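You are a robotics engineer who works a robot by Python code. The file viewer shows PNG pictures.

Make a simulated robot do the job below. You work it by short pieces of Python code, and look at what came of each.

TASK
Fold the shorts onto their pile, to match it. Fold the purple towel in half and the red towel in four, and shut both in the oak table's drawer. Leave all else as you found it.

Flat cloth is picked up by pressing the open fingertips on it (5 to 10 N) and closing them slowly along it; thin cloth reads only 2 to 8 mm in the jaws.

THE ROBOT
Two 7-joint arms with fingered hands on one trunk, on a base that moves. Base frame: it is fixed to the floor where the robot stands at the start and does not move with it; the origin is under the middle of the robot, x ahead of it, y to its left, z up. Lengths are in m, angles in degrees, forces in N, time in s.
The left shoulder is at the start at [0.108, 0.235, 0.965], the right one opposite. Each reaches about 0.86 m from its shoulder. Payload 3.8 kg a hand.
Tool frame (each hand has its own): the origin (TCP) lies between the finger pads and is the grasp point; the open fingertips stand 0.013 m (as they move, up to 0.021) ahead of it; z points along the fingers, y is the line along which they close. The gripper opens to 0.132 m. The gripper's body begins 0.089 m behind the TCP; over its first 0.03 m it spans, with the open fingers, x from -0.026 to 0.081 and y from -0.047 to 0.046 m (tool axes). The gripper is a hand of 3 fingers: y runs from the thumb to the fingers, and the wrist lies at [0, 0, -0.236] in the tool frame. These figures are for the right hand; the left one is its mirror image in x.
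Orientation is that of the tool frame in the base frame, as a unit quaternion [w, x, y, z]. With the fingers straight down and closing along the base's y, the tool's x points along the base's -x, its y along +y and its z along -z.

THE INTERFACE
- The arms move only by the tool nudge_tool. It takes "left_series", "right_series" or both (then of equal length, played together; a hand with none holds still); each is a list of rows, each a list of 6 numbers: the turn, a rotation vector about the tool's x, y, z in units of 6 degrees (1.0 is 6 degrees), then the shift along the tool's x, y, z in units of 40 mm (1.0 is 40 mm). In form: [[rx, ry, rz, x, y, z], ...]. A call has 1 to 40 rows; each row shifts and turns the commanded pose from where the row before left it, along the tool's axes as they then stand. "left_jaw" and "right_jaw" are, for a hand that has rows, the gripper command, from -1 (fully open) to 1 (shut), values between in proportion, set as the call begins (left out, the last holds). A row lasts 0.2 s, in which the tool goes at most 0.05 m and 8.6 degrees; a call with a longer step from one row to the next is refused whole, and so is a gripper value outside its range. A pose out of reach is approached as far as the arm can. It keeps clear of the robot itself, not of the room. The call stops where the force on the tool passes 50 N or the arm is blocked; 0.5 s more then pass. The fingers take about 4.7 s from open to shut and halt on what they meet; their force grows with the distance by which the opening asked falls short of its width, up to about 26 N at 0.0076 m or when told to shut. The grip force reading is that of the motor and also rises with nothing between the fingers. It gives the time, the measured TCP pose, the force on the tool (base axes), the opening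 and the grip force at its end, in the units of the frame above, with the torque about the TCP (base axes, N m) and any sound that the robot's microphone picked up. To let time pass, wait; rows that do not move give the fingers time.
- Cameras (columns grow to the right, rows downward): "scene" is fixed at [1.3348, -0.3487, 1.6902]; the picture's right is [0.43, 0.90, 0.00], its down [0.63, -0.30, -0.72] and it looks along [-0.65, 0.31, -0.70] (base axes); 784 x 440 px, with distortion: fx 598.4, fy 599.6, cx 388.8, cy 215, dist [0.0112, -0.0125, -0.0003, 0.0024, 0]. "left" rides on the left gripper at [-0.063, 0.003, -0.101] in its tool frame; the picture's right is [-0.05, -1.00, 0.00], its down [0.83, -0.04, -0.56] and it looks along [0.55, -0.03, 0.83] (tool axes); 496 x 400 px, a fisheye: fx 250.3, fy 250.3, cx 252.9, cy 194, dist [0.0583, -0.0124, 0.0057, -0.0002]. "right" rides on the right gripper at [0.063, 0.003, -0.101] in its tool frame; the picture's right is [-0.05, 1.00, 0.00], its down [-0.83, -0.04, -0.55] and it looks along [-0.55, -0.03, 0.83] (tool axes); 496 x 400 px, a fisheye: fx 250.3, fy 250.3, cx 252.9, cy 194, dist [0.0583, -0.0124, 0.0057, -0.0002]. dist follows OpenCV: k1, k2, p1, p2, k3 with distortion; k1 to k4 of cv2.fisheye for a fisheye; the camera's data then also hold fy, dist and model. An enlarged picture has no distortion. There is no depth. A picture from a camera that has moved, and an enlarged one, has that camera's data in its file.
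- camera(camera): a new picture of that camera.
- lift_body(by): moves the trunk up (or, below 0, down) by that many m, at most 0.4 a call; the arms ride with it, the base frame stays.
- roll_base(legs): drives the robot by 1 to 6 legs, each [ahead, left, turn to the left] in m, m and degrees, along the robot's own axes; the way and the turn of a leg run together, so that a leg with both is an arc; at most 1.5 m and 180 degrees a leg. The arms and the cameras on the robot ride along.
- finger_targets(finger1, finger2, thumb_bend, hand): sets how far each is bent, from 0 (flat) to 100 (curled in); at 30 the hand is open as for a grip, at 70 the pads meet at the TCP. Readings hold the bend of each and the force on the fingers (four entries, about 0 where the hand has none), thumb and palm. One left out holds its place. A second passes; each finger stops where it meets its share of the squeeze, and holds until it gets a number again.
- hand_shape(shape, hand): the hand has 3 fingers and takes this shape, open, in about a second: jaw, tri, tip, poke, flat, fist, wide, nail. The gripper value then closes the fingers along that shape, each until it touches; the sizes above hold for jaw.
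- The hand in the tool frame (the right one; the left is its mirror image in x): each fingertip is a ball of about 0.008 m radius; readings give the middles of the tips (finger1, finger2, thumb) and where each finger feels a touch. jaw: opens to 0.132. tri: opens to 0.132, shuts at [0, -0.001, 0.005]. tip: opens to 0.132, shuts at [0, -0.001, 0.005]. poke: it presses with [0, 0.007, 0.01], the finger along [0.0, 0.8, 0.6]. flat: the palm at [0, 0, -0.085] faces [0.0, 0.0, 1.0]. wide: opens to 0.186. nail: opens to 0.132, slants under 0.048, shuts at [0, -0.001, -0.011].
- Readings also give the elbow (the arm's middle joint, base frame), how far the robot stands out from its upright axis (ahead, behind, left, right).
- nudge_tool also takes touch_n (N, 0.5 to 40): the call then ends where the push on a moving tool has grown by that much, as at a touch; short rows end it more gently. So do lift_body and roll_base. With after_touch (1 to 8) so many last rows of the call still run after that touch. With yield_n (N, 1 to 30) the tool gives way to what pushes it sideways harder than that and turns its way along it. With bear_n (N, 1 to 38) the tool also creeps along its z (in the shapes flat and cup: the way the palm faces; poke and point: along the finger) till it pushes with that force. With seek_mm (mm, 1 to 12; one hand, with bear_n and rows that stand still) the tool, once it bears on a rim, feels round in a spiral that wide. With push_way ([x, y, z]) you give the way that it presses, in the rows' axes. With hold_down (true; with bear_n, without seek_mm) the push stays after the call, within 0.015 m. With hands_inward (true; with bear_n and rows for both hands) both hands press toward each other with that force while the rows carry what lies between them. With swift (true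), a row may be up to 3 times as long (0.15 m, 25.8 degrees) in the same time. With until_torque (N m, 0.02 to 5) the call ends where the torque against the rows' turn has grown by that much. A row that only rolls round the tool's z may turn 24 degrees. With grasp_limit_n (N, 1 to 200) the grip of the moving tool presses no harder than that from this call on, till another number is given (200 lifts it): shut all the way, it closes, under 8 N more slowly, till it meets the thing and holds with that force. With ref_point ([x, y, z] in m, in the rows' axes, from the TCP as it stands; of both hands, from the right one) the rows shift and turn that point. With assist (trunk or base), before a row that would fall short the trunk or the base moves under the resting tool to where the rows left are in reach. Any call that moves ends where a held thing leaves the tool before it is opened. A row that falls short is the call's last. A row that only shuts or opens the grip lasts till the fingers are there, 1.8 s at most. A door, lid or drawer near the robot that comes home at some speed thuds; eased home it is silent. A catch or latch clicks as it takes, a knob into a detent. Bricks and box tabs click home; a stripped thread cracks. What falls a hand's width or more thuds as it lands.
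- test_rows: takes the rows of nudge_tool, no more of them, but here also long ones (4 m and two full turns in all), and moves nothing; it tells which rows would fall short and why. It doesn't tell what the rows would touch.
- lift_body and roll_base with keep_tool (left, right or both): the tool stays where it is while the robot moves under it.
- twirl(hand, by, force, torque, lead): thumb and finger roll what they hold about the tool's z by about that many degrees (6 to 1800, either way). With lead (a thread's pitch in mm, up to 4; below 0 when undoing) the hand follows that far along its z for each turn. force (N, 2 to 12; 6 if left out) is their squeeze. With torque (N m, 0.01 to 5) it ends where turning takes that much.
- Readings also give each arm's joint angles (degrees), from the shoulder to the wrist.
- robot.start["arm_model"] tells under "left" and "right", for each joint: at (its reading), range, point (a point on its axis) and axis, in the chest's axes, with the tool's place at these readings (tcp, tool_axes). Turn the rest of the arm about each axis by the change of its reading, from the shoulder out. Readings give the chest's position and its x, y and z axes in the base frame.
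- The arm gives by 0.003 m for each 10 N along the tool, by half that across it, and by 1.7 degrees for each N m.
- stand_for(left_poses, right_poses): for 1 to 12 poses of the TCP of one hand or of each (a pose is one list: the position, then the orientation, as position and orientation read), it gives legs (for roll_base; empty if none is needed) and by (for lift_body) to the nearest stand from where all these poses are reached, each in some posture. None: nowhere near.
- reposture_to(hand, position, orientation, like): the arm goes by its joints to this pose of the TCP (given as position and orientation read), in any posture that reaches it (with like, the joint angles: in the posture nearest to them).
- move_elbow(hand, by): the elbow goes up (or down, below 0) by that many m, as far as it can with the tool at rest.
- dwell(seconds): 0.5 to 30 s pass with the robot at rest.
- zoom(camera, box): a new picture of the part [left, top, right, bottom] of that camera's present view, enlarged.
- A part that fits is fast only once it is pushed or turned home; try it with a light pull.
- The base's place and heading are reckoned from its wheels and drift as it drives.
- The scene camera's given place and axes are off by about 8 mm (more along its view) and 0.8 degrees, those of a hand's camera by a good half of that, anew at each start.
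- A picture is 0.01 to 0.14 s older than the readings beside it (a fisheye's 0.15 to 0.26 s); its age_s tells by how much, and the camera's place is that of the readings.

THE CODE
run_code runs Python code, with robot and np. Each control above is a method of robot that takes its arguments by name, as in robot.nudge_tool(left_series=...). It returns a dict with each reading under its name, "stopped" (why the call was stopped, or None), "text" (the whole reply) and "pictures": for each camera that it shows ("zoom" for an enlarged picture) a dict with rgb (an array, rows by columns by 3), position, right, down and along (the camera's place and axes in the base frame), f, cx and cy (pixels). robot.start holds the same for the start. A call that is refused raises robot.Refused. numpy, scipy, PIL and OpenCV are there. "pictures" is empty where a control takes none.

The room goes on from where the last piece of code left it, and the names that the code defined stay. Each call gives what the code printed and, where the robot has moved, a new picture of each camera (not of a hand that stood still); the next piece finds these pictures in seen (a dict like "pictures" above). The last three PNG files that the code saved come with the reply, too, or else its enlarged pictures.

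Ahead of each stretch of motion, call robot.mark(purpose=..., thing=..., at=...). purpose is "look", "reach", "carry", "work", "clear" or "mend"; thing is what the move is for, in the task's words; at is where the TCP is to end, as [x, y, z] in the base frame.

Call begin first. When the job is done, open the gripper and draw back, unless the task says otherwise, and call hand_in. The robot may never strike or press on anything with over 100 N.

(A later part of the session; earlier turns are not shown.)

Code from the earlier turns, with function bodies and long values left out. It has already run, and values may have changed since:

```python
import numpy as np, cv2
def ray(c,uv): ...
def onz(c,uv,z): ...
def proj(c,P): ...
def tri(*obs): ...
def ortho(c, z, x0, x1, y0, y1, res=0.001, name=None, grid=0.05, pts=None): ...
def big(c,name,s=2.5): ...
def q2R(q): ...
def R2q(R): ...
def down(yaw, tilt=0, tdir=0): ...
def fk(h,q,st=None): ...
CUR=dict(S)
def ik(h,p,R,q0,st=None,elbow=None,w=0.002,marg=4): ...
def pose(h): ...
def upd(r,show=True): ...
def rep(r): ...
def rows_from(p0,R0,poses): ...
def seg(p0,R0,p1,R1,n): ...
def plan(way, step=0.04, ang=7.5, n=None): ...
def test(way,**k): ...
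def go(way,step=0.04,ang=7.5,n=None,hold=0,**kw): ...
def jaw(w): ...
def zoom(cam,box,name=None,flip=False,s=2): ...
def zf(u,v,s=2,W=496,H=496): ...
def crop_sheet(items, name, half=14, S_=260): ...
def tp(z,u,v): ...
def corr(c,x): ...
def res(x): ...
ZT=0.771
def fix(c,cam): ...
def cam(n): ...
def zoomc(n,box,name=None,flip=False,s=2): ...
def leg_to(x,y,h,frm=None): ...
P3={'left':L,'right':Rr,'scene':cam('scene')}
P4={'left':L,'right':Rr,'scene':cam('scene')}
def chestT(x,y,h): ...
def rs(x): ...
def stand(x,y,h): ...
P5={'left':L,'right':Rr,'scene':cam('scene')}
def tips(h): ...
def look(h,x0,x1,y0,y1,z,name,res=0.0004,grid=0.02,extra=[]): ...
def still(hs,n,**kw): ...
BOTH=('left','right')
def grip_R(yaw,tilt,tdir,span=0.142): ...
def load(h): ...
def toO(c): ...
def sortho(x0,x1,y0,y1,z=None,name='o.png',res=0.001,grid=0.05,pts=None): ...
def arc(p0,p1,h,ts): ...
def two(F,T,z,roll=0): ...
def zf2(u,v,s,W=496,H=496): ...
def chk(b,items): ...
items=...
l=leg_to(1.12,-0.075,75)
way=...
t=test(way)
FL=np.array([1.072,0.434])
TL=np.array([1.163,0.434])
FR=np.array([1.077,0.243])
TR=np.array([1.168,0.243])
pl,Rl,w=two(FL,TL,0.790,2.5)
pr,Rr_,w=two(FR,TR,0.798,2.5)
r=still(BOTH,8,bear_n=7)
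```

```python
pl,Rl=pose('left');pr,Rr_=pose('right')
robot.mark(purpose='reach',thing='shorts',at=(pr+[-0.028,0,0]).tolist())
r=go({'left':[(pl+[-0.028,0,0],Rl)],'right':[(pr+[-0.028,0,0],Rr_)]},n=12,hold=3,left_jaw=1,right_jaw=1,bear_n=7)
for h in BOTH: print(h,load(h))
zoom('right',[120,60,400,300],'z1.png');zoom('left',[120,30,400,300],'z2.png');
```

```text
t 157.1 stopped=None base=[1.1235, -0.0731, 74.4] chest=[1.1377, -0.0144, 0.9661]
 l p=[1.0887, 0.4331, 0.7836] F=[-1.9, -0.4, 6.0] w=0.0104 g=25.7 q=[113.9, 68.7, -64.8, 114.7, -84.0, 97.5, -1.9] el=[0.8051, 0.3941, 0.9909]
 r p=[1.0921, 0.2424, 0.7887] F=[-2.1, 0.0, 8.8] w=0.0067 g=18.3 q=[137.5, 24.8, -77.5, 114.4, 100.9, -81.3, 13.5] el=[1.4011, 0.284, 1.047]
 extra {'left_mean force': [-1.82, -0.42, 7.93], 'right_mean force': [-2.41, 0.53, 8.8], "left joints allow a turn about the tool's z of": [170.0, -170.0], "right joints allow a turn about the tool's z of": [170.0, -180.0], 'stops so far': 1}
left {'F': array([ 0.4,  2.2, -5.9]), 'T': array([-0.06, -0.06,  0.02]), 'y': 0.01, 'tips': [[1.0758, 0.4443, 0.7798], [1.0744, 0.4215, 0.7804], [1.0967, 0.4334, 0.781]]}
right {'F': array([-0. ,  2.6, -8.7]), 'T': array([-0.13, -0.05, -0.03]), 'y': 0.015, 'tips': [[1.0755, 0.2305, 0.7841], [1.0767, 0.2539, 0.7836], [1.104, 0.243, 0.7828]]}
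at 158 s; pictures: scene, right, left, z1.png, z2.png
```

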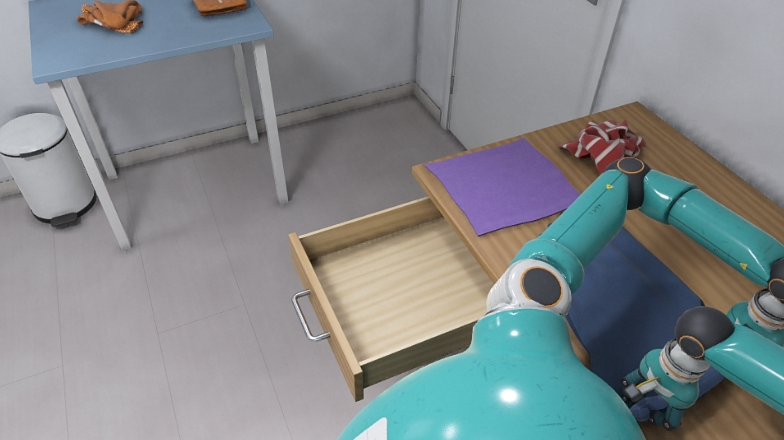

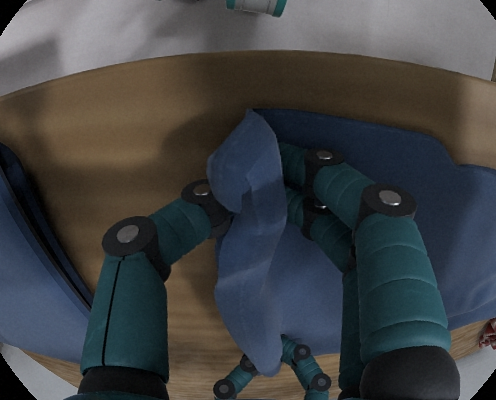

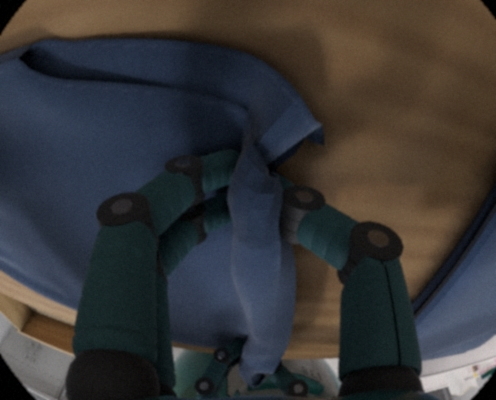

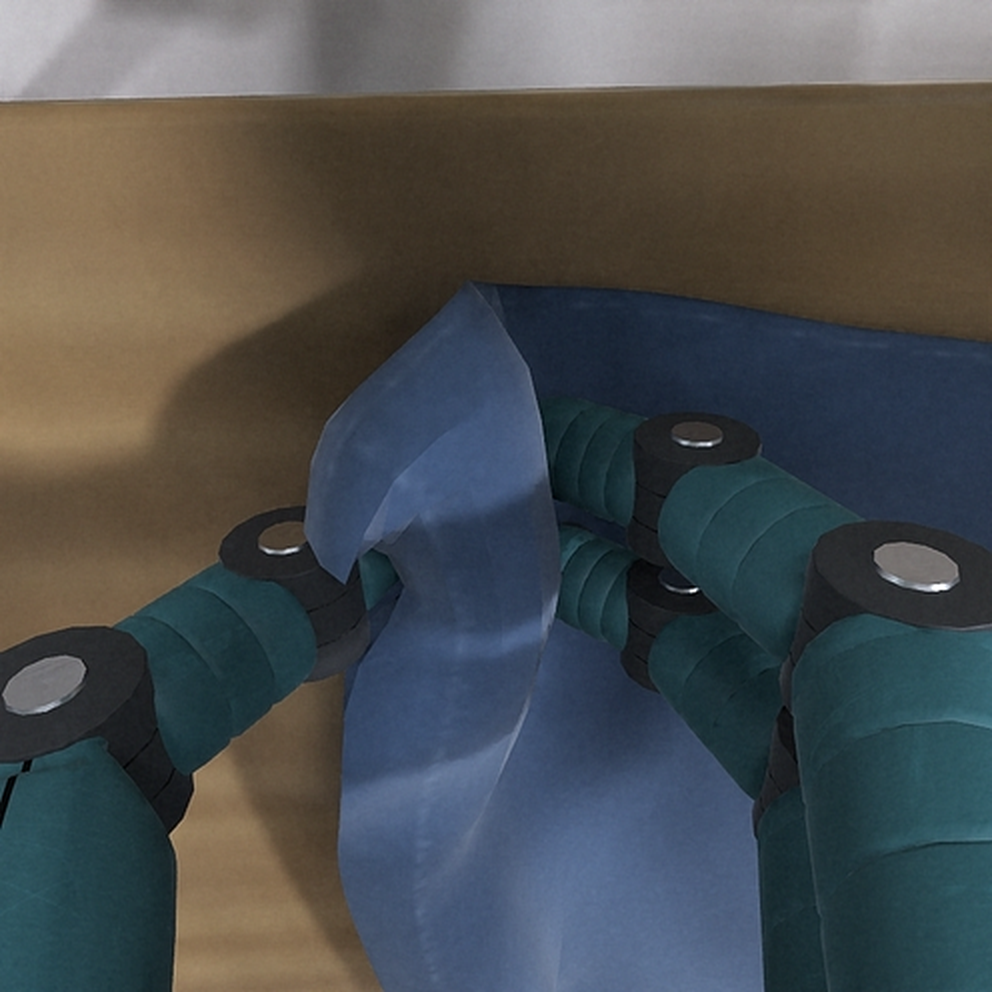

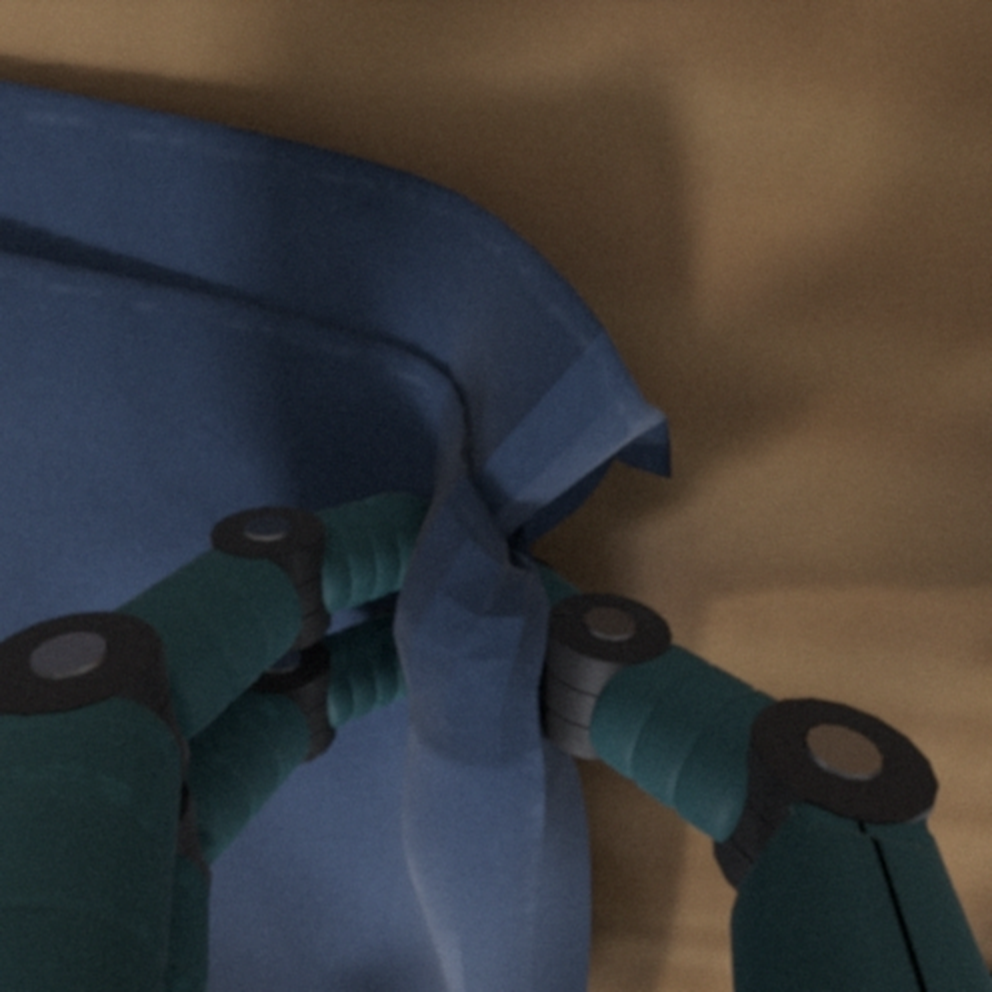

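```python
pl,Rl=pose('left');pr,Rr_=pose('right')
D=[[0.012,0,0.03],[0.07,-0.008,0.075],[0.2,-0.024,0.085],[0.285,-0.024,0.055]]
way={'left':[(pl+d,down(180,t,20)) for d,t in zip(D,(0,0,4,4))],'right':[(pr+d,down(180)) for d in D]}
t=test(way,step=0.025)
if 'every row' in t['text']:
    robot.mark(purpose='carry',thing='shorts',at=(pr+D[-1]).tolist())
    r=go(way,step=[0.012,0.025,0.025,0.02])
    look('left',0.9,1.6,0.12,0.6,0.795,'o1.png',res=0.0006,grid=0.05);look('right',0.9,1.6,0.12,0.6,0.80,'o2.png',res=0.0006,grid=0.05);sortho(0.8,1.25,0.15,0.62,res=0.0006,z=ZT+.008);
```

```text
every row is in reach
left fingertips at the last pose, as now bent (base frame): [[1.361, 0.423, 0.833], [1.36, 0.399, 0.832], [1.382, 0.411, 0.836]]
right fingertips at the last pose, as now bent (base frame): [[1.366, 0.204, 0.838], [1.366, 0.228, 0.839], [1.386, 0.216, 0.84]]
t 161.4 stopped=None base=[1.1236, -0.073, 74.4] chest=[1.1379, -0.0137, 0.9658]
 l p=[1.3741, 0.4103, 0.838] F=[-0.6, -2.3, -0.3] w=0.0097 g=25.5 q=[131.9, 24.0, -68.3, 70.1, -86.9, 96.2, 1.1] el=[1.0641, 0.3831, 1.0179]
 r p=[1.3787, 0.2172, 0.843] F=[-1.0, 3.0, -0.4] w=0.0065 g=26.1 q=[125.9, 80.5, -63.0, 139.4, 114.0, -93.9, -15.4] el=[1.6551, 0.1126, 1.0498]
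 extra {"left joints allow a turn about the tool's z of": [170.0, -170.0], "right joints allow a turn about the tool's z of": [190.0, -160.0], 'stops so far': 1}
at 162 s; pictures: scene, right, left, o1.png, o2.png, o.png
```

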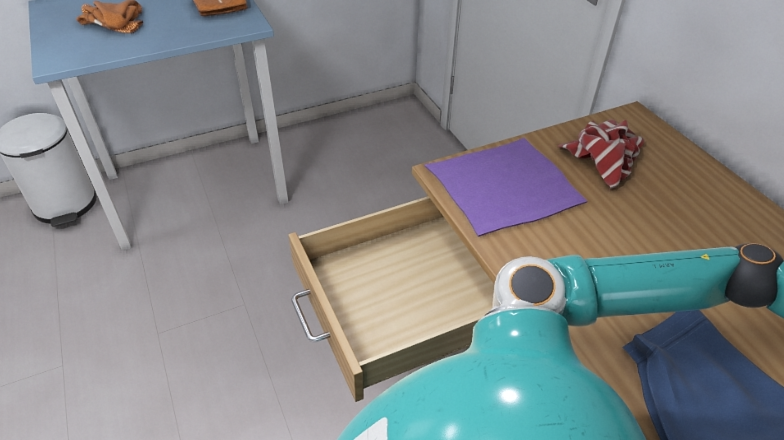

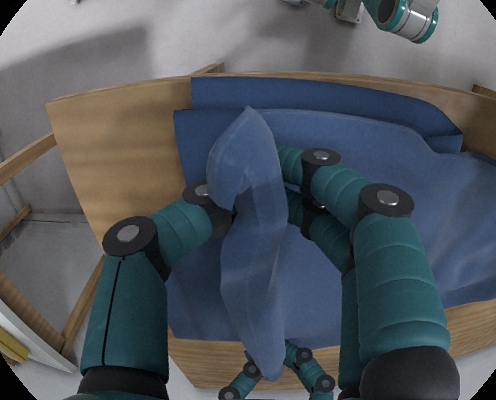

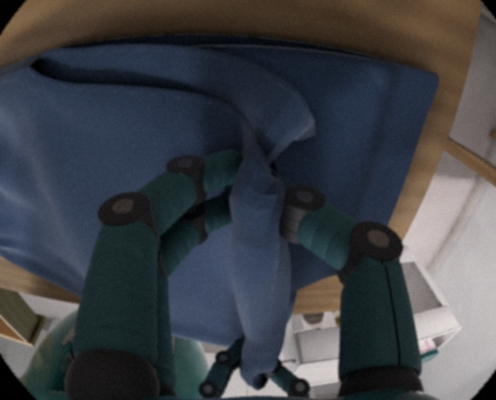

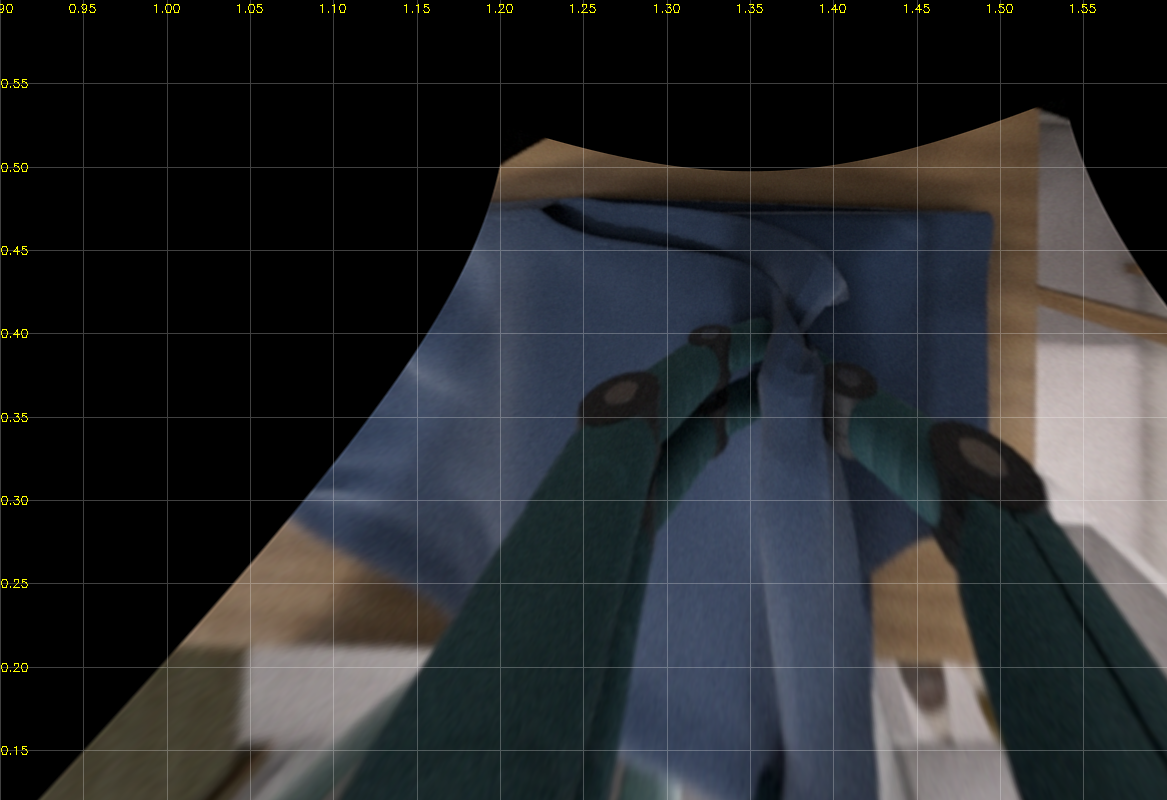

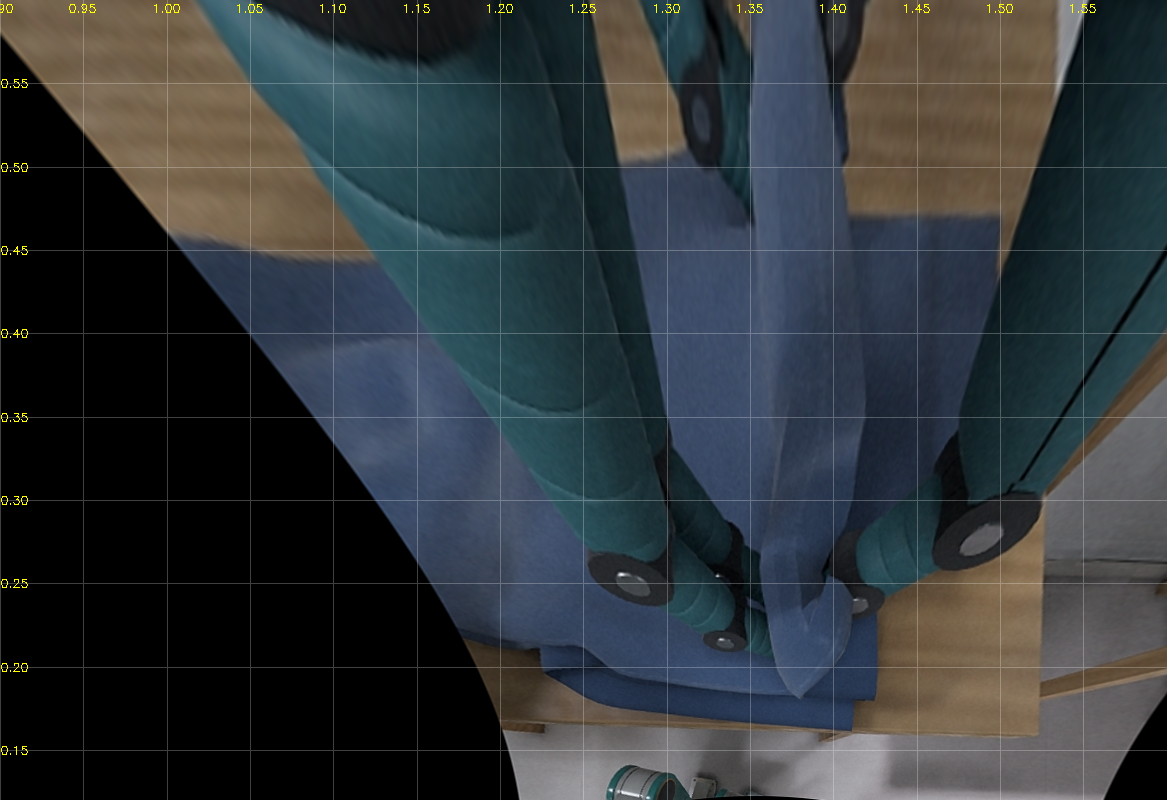

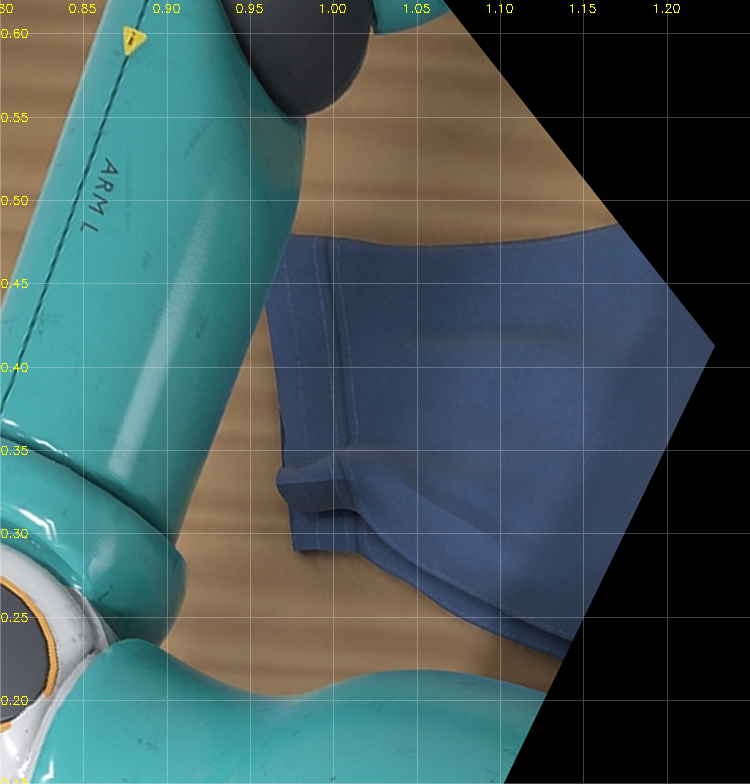

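```python
pl,Rl=pose('left');pr,Rr_=pose('right')
r=go({'left':[(pl+[0.004,0,-0.018],down(180))],'right':[(pr+[0.004,0.003,-0.018],down(180))]},n=3)
r=still(BOTH,5,bear_n=2)
for h in BOTH: print(h,load(h))
pl,Rl=pose('left');pr,Rr_=pose('right')
robot.mark(purpose='clear',thing='shorts',at=(pr+[0.04,0,0.06]).tolist())
r=go({'left':[(pl+[0.034,0,0.003],Rl)],'right':[(pr+[0.034,0,0.003],Rr_)]},n=13,left_jaw=jaw(0.08),right_jaw=jaw(0.08))
zoom('right',[100,60,420,380],'z1.png');zoom('left',[100,30,420,380],'z2.png');
```

```text
t 162.7 stopped=None base=[1.1236, -0.073, 74.4] chest=[1.1378, -0.0138, 0.9659]
 l p=[1.3774, 0.4109, 0.8197] F=[-0.6, -1.3, 0.5] w=0.0097 g=25.5 q=[131.9, 20.3, -70.2, 64.6, -87.0, 97.8, -1.0] el=[1.0819, 0.375, 1.0121]
 r p=[1.382, 0.2196, 0.825] F=[-0.7, 0.5, 0.5] w=0.0065 g=26.4 q=[123.0, 81.2, -63.9, 140.6, 110.3, -92.0, -16.1] el=[1.6589, 0.109, 1.041]
 extra {"left joints allow a turn about the tool's z of": [170.0, -170.0], "right joints allow a turn about the tool's z of": [190.0, -160.0], 'stops so far': 1}
t 164.1 stopped=None base=[1.1236, -0.073, 74.4] chest=[1.1379, -0.0139, 0.9659]
 l p=[1.3778, 0.4108, 0.8185] F=[-0.9, -1.2, 0.6] w=0.0097 g=26.0 q=[131.8, 20.3, -70.3, 64.6, -87.1, 97.7, -0.9] el=[1.083, 0.375, 1.011]
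 r p=[1.382, 0.2199, 0.8244] F=[-0.1, 1.0, 1.7] w=0.0065 g=27.0 q=[122.9, 81.2, -63.9, 140.6, 110.1, -91.9, -16.1] el=[1.6589, 0.109, 1.041]
 extra {'left_mean force': [-1.11, -1.23, 0.44], 'right_mean force': [-0.45, 1.01, 1.02], "left joints allow a turn about the tool's z of": [170.0, -170.0], "right joints allow a turn about the tool's z of": [190.0, -160.0], 'stops so far': 1}
left {'F': array([ 1.2,  0.9, -0.6]), 'T': array([-0.02, -0.01,  0.02]), 'y': None, 'tips': [[1.3651, 0.422, 0.814], [1.3649, 0.3983, 0.8151], [1.3865, 0.4104, 0.8158]]}
right {'F': array([-1. ,  0.1, -1.7]), 'T': array([ 0.  ,  0.01, -0.  ]), 'y': -0.0, 'tips': [[1.3716, 0.2081, 0.8205], [1.3702, 0.2324, 0.821], [1.3896, 0.2198, 0.8218]]}
t 167.1 stopped=None base=[1.1236, -0.073, 74.4] chest=[1.138, -0.0137, 0.9658]
 l p=[1.411, 0.4113, 0.8207] F=[0.1, -0.3, 0.1] w=0.0794 g=0.1 q=[134.5, 12.3, -70.9, 50.8, -87.4, 97.9, -6.3] el=[1.1218, 0.3479, 1.015]
 r p=[1.4161, 0.22, 0.8261] F=[-0.3, 0.1, -0.2] w=0.0819 g=0.1 q=[120.3, 88.2, -62.8, 139.7, 110.4, -92.2, -24.1] el=[1.6741, 0.072, 1.041]
 extra {"left joints allow a turn about the tool's z of": [160.0, -180.0], "right joints allow a turn about the tool's z of": [200.0, -150.0], 'stops so far': 1}
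at 167 s; pictures: scene, right, left, z1.png, z2.png
```

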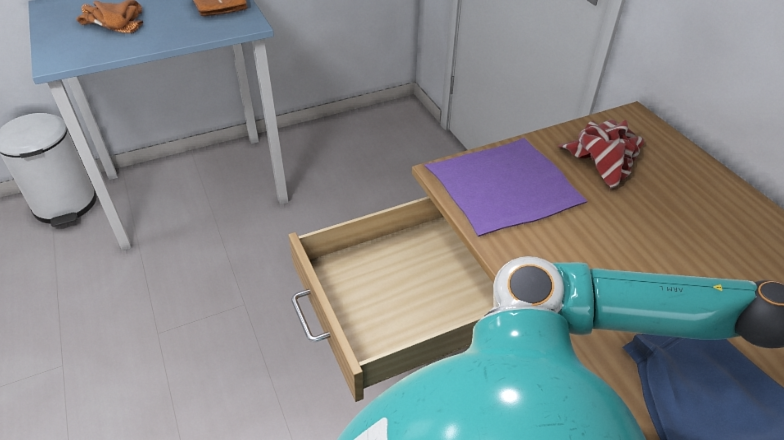

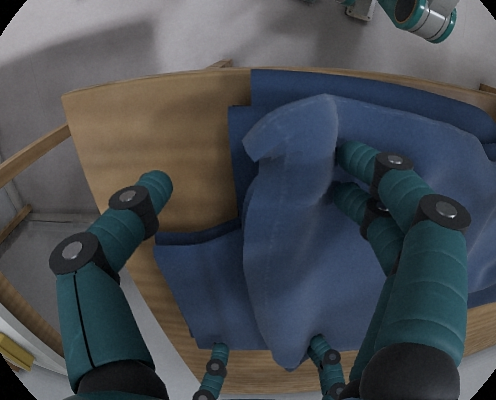

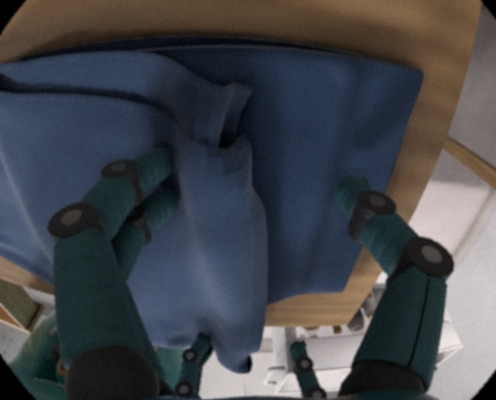

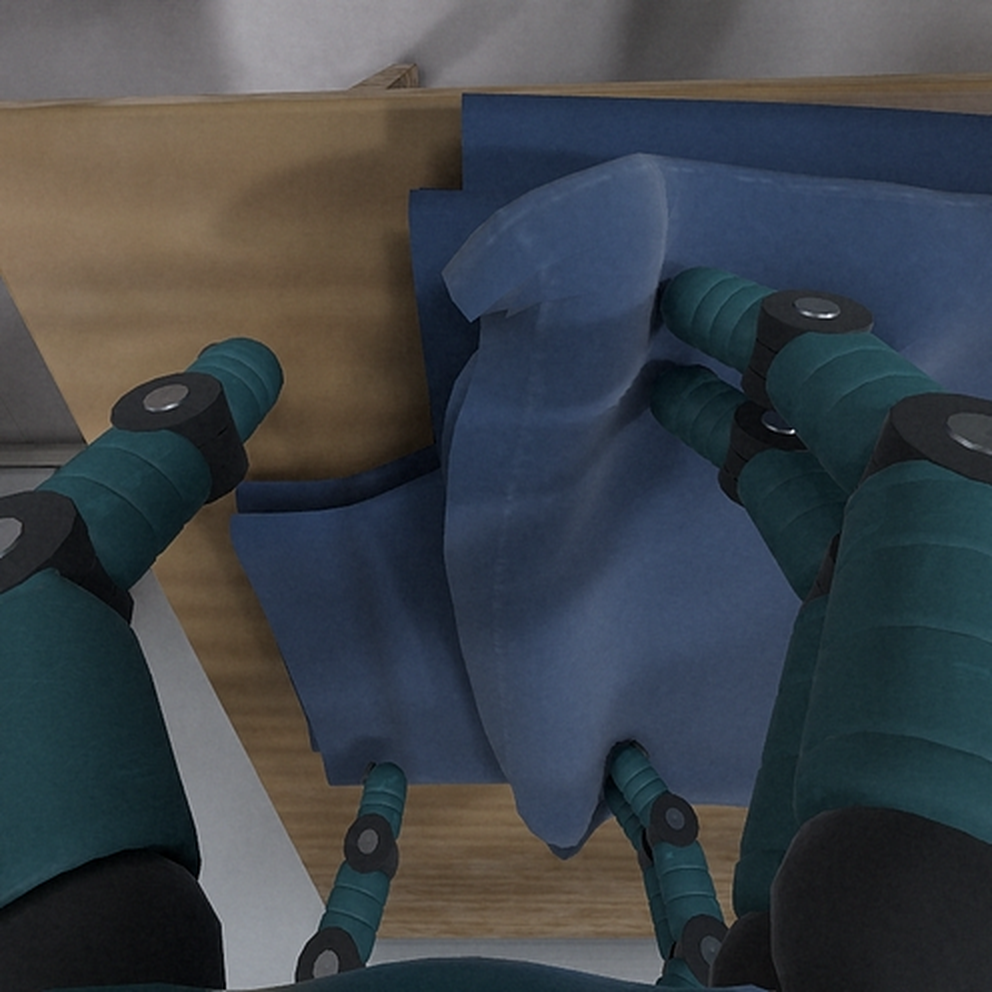

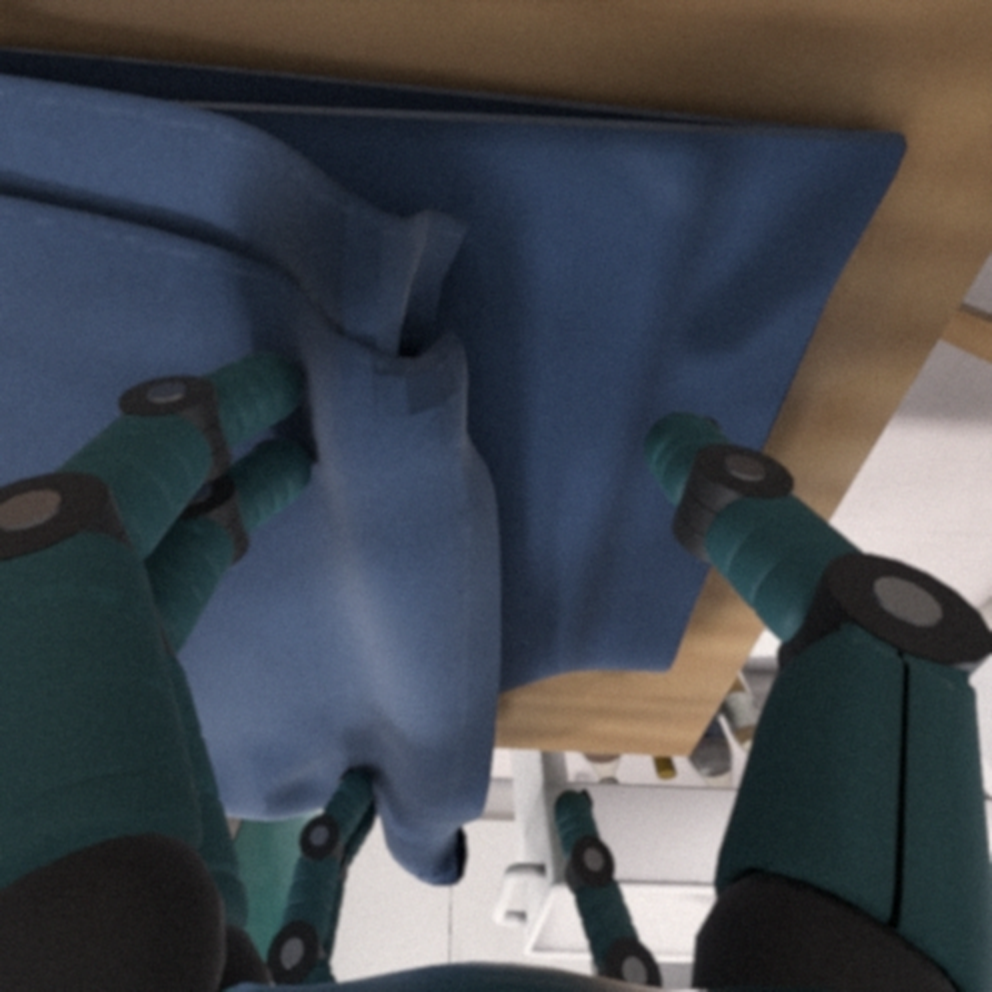

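```python
pl,Rl=pose('left');pr,Rr_=pose('right')
RL=down(180,14,0)
way={'left':[(pl+[0.03,0.003,0.005],down(180,7,0)),(pl+[0.068,0.008,0.008],RL),(pl+[0.06,0.01,0.05],RL)],'right':[(pr+[0.03,0,0.0],Rr_),(pr+[0.07,0,-0.002],Rr_),(pr+[0.06,0.005,0.05],Rr_)]}
t=test(way,step=0.012)
if 'every row' in t['text']:
    robot.mark(purpose='work',thing='shorts',at=(pr+[0.07,0,0]).tolist())
    r=go(way,step=[0.01,0.012,0.02])
    zoom('right',[150,30,496,380],'z1.png');zoom('left',[0,30,380,380],'z2.png');
```

```text
every row is in reach
left fingertips at the last pose, as now bent (base frame): [[1.426, 0.433, 0.854], [1.426, 0.409, 0.854], [1.521, 0.421, 0.879]]
right fingertips at the last pose, as now bent (base frame): [[1.428, 0.212, 0.871], [1.428, 0.236, 0.872], [1.525, 0.224, 0.873]]
t 169.6 stopped=None base=[1.1236, -0.073, 74.4] chest=[1.138, -0.0137, 0.9658]
 l p=[1.4716, 0.4209, 0.8709] F=[0.0, -0.2, 0.0] w=0.08 g=0.0 q=[138.0, 9.8, -65.6, 42.1, -87.2, 89.0, -11.2] el=[1.1352, 0.3341, 1.0332]
 r p=[1.4759, 0.2247, 0.8765] F=[-0.5, 0.2, -0.3] w=0.08 g=0.1 q=[120.4, 97.7, -57.3, 131.6, 116.3, -99.2, -39.0] el=[1.6851, 0.0192, 1.0531]
 extra {"left joints allow a turn about the tool's z of": [160.0, -180.0], "right joints allow a turn about the tool's z of": [210.0, -130.0], 'stops so far': 1}
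at 170 s; pictures: scene, right, left, z1.png, z2.png
```

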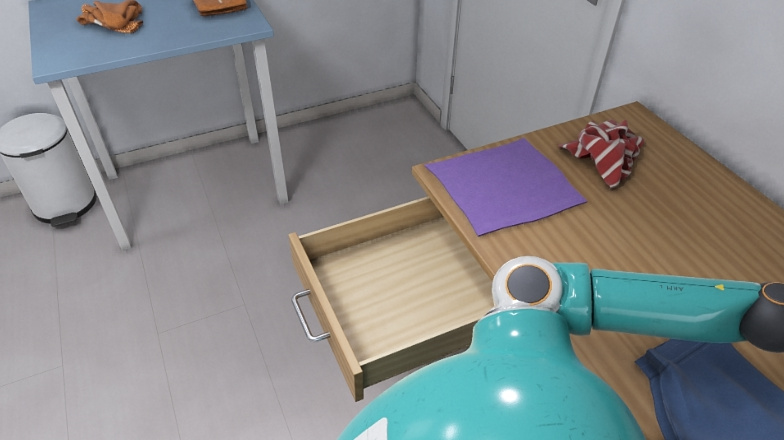

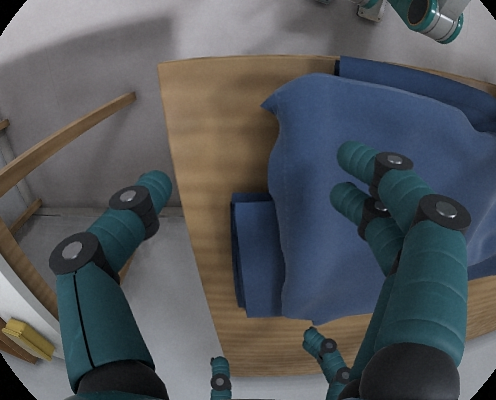

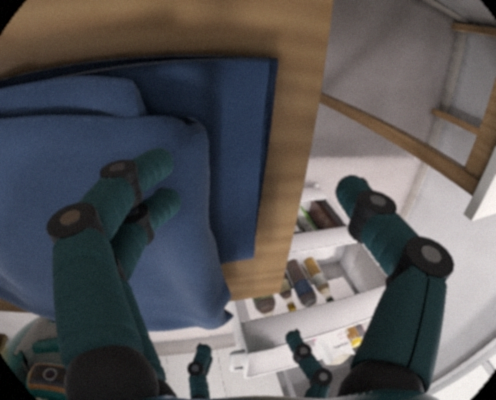

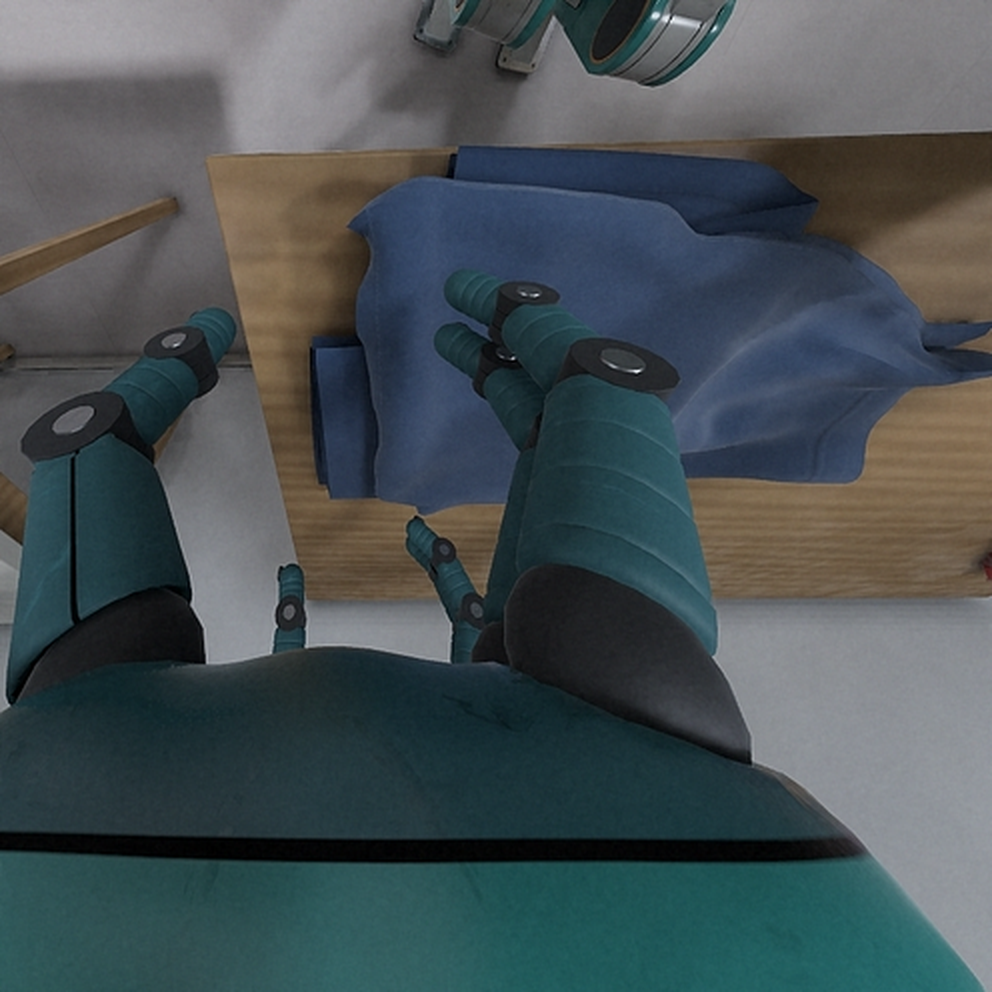

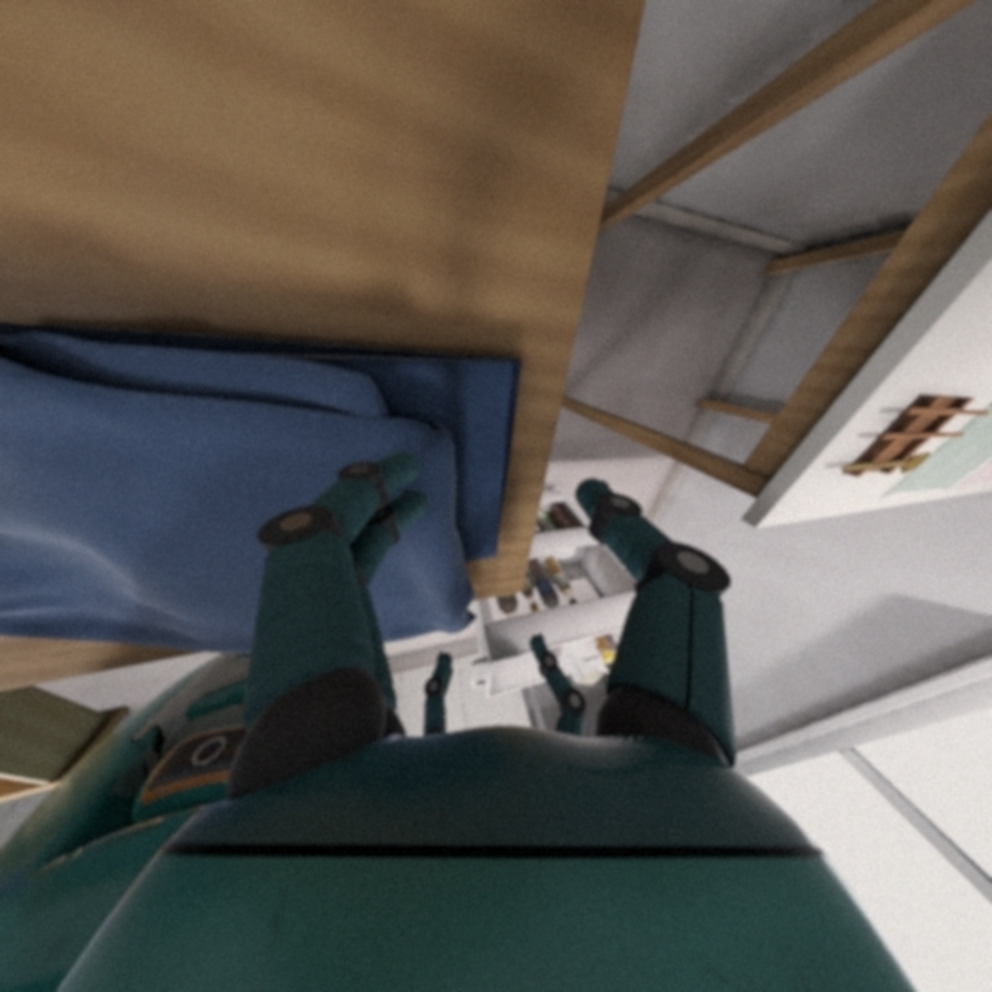

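```python
look('left',1.1,1.6,0.12,0.56,0.815,'o1.png',res=0.0005,grid=0.05);look('right',0.9,1.6,0.12,0.6,0.82,'o2.png',res=0.0006,grid=0.05);sortho(0.85,1.25,0.15,0.62,res=0.0006,z=ZT+.008);
L=cam('left');Rr=cam('right')
print('near hem tip',tri((L,(233,315)),(Rr,(262,105))))
print('pile corner',tri((L,(254,258)),(Rr,(231,202))))
print('far hem',tri((L,(207,127)),(Rr,(284,317))))
```

```text
near hem tip (array([1.4653, 0.1935, 0.8153]), [0.0032, 0.0032])
pile corner (array([1.4942, 0.2797, 0.799 ]), [0.0046, 0.0046])
far hem (array([1.4491, 0.4353, 0.8248]), [0.0016, 0.0016])
at 170 s; pictures: o1.png, o2.png, o.png
```

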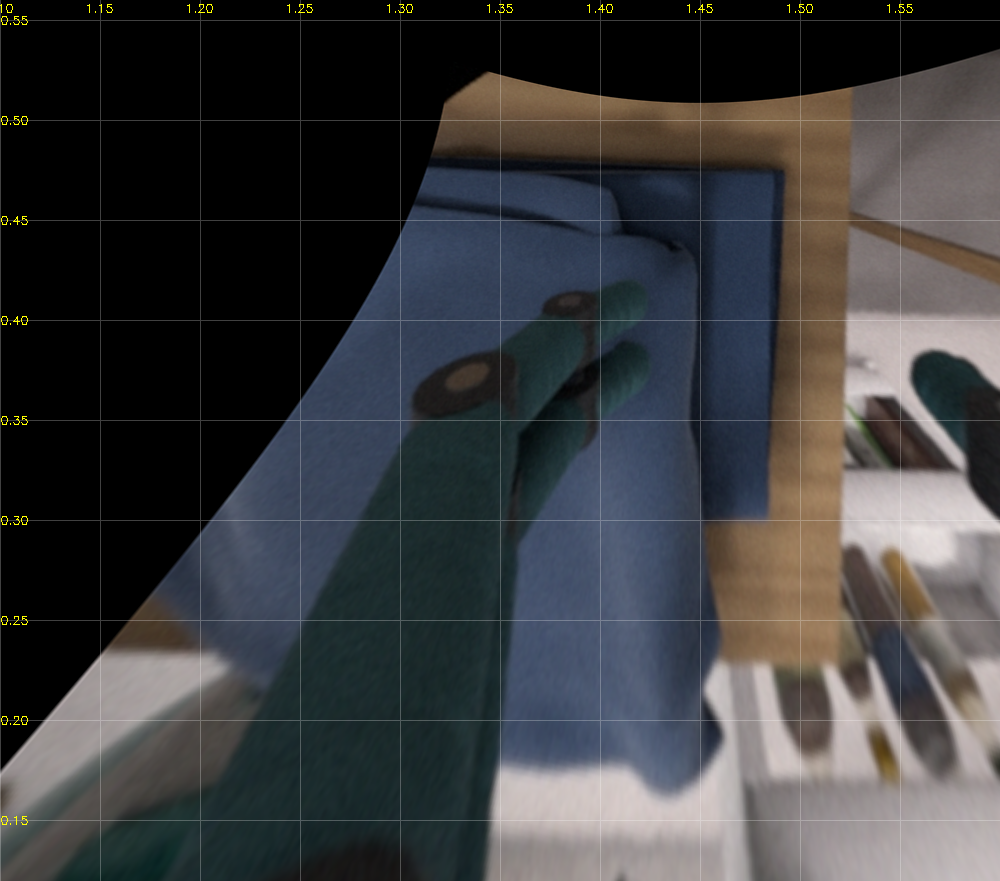

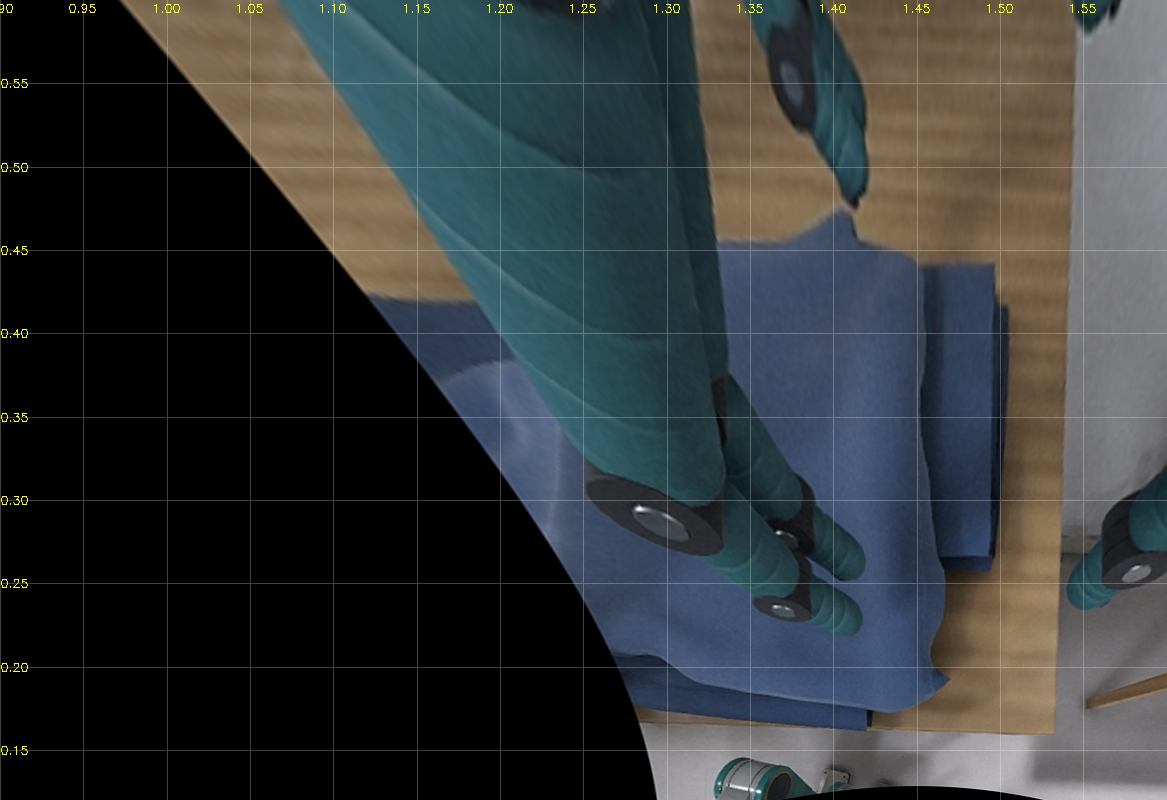

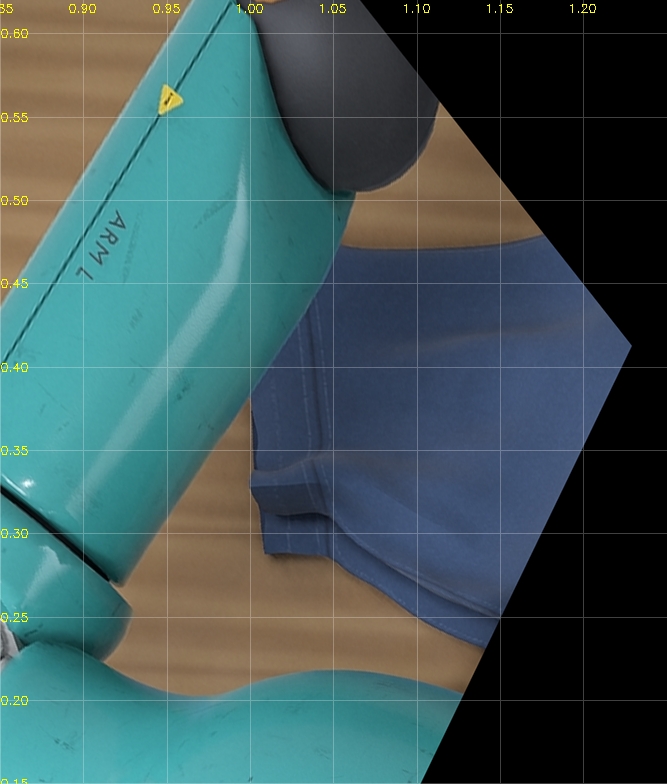

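```python
FW=np.array([0.978,0.385]);TW=np.array([1.060,0.385])
pw,Rw,w=two(FW,TW,0.835,-2.5); print(w)
way={'left':[([1.30,0.50,0.93],down(200,14,0)),([1.0,0.56,0.95],down(245,20,0)),([0.88,0.54,0.96],down(262,25,-10))],'right':[([1.38,0.25,0.90],down(180)),([1.15,0.33,0.885],down(180)),(pw,Rw)]}
t=test(way)
if 'every row' in t['text']:
    robot.mark(purpose='reach',thing='shorts',at=[pw[0],pw[1],0.788])
    r=go(way,right_jaw=jaw(w))
    look('right',0.9,1.3,0.2,0.56,0.779,'o2.png',res=0.0005,grid=0.02,extra=tips('right'))
```

```text
0.06550000000000007
every row is in reach
left fingertips at the last pose, as now bent (base frame): [[0.864, 0.493, 0.951], [0.886, 0.491, 0.961], [0.888, 0.588, 0.955]]
right fingertips at the last pose, as now bent (base frame): [[0.97, 0.371, 0.828], [0.97, 0.395, 0.828], [1.067, 0.383, 0.833]]
t 173.7 stopped=None base=[1.1236, -0.073, 74.4] chest=[1.1378, -0.014, 0.9668]
 l p=[0.8795, 0.5396, 0.9592] F=[-0.3, 0.2, 0.2] w=0.08 g=0.1 q=[113.2, 95.3, -50.9, 75.1, -59.2, 107.0, 27.3] el=[0.6909, 0.305, 1.0421]
 r p=[1.0179, 0.3832, 0.8351] F=[-0.3, 0.1, -0.1] w=0.0654 g=0.0 q=[143.6, 4.9, -76.4, 62.5, 103.3, -94.9, -16.7] el=[1.2839, 0.2711, 1.0508]
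 extra {"left joints allow a turn about the tool's z of": [200.0, -140.0], "right joints allow a turn about the tool's z of": [200.0, -150.0], 'stops so far': 1}
at 174 s; pictures: scene, right, left, o2.png
```

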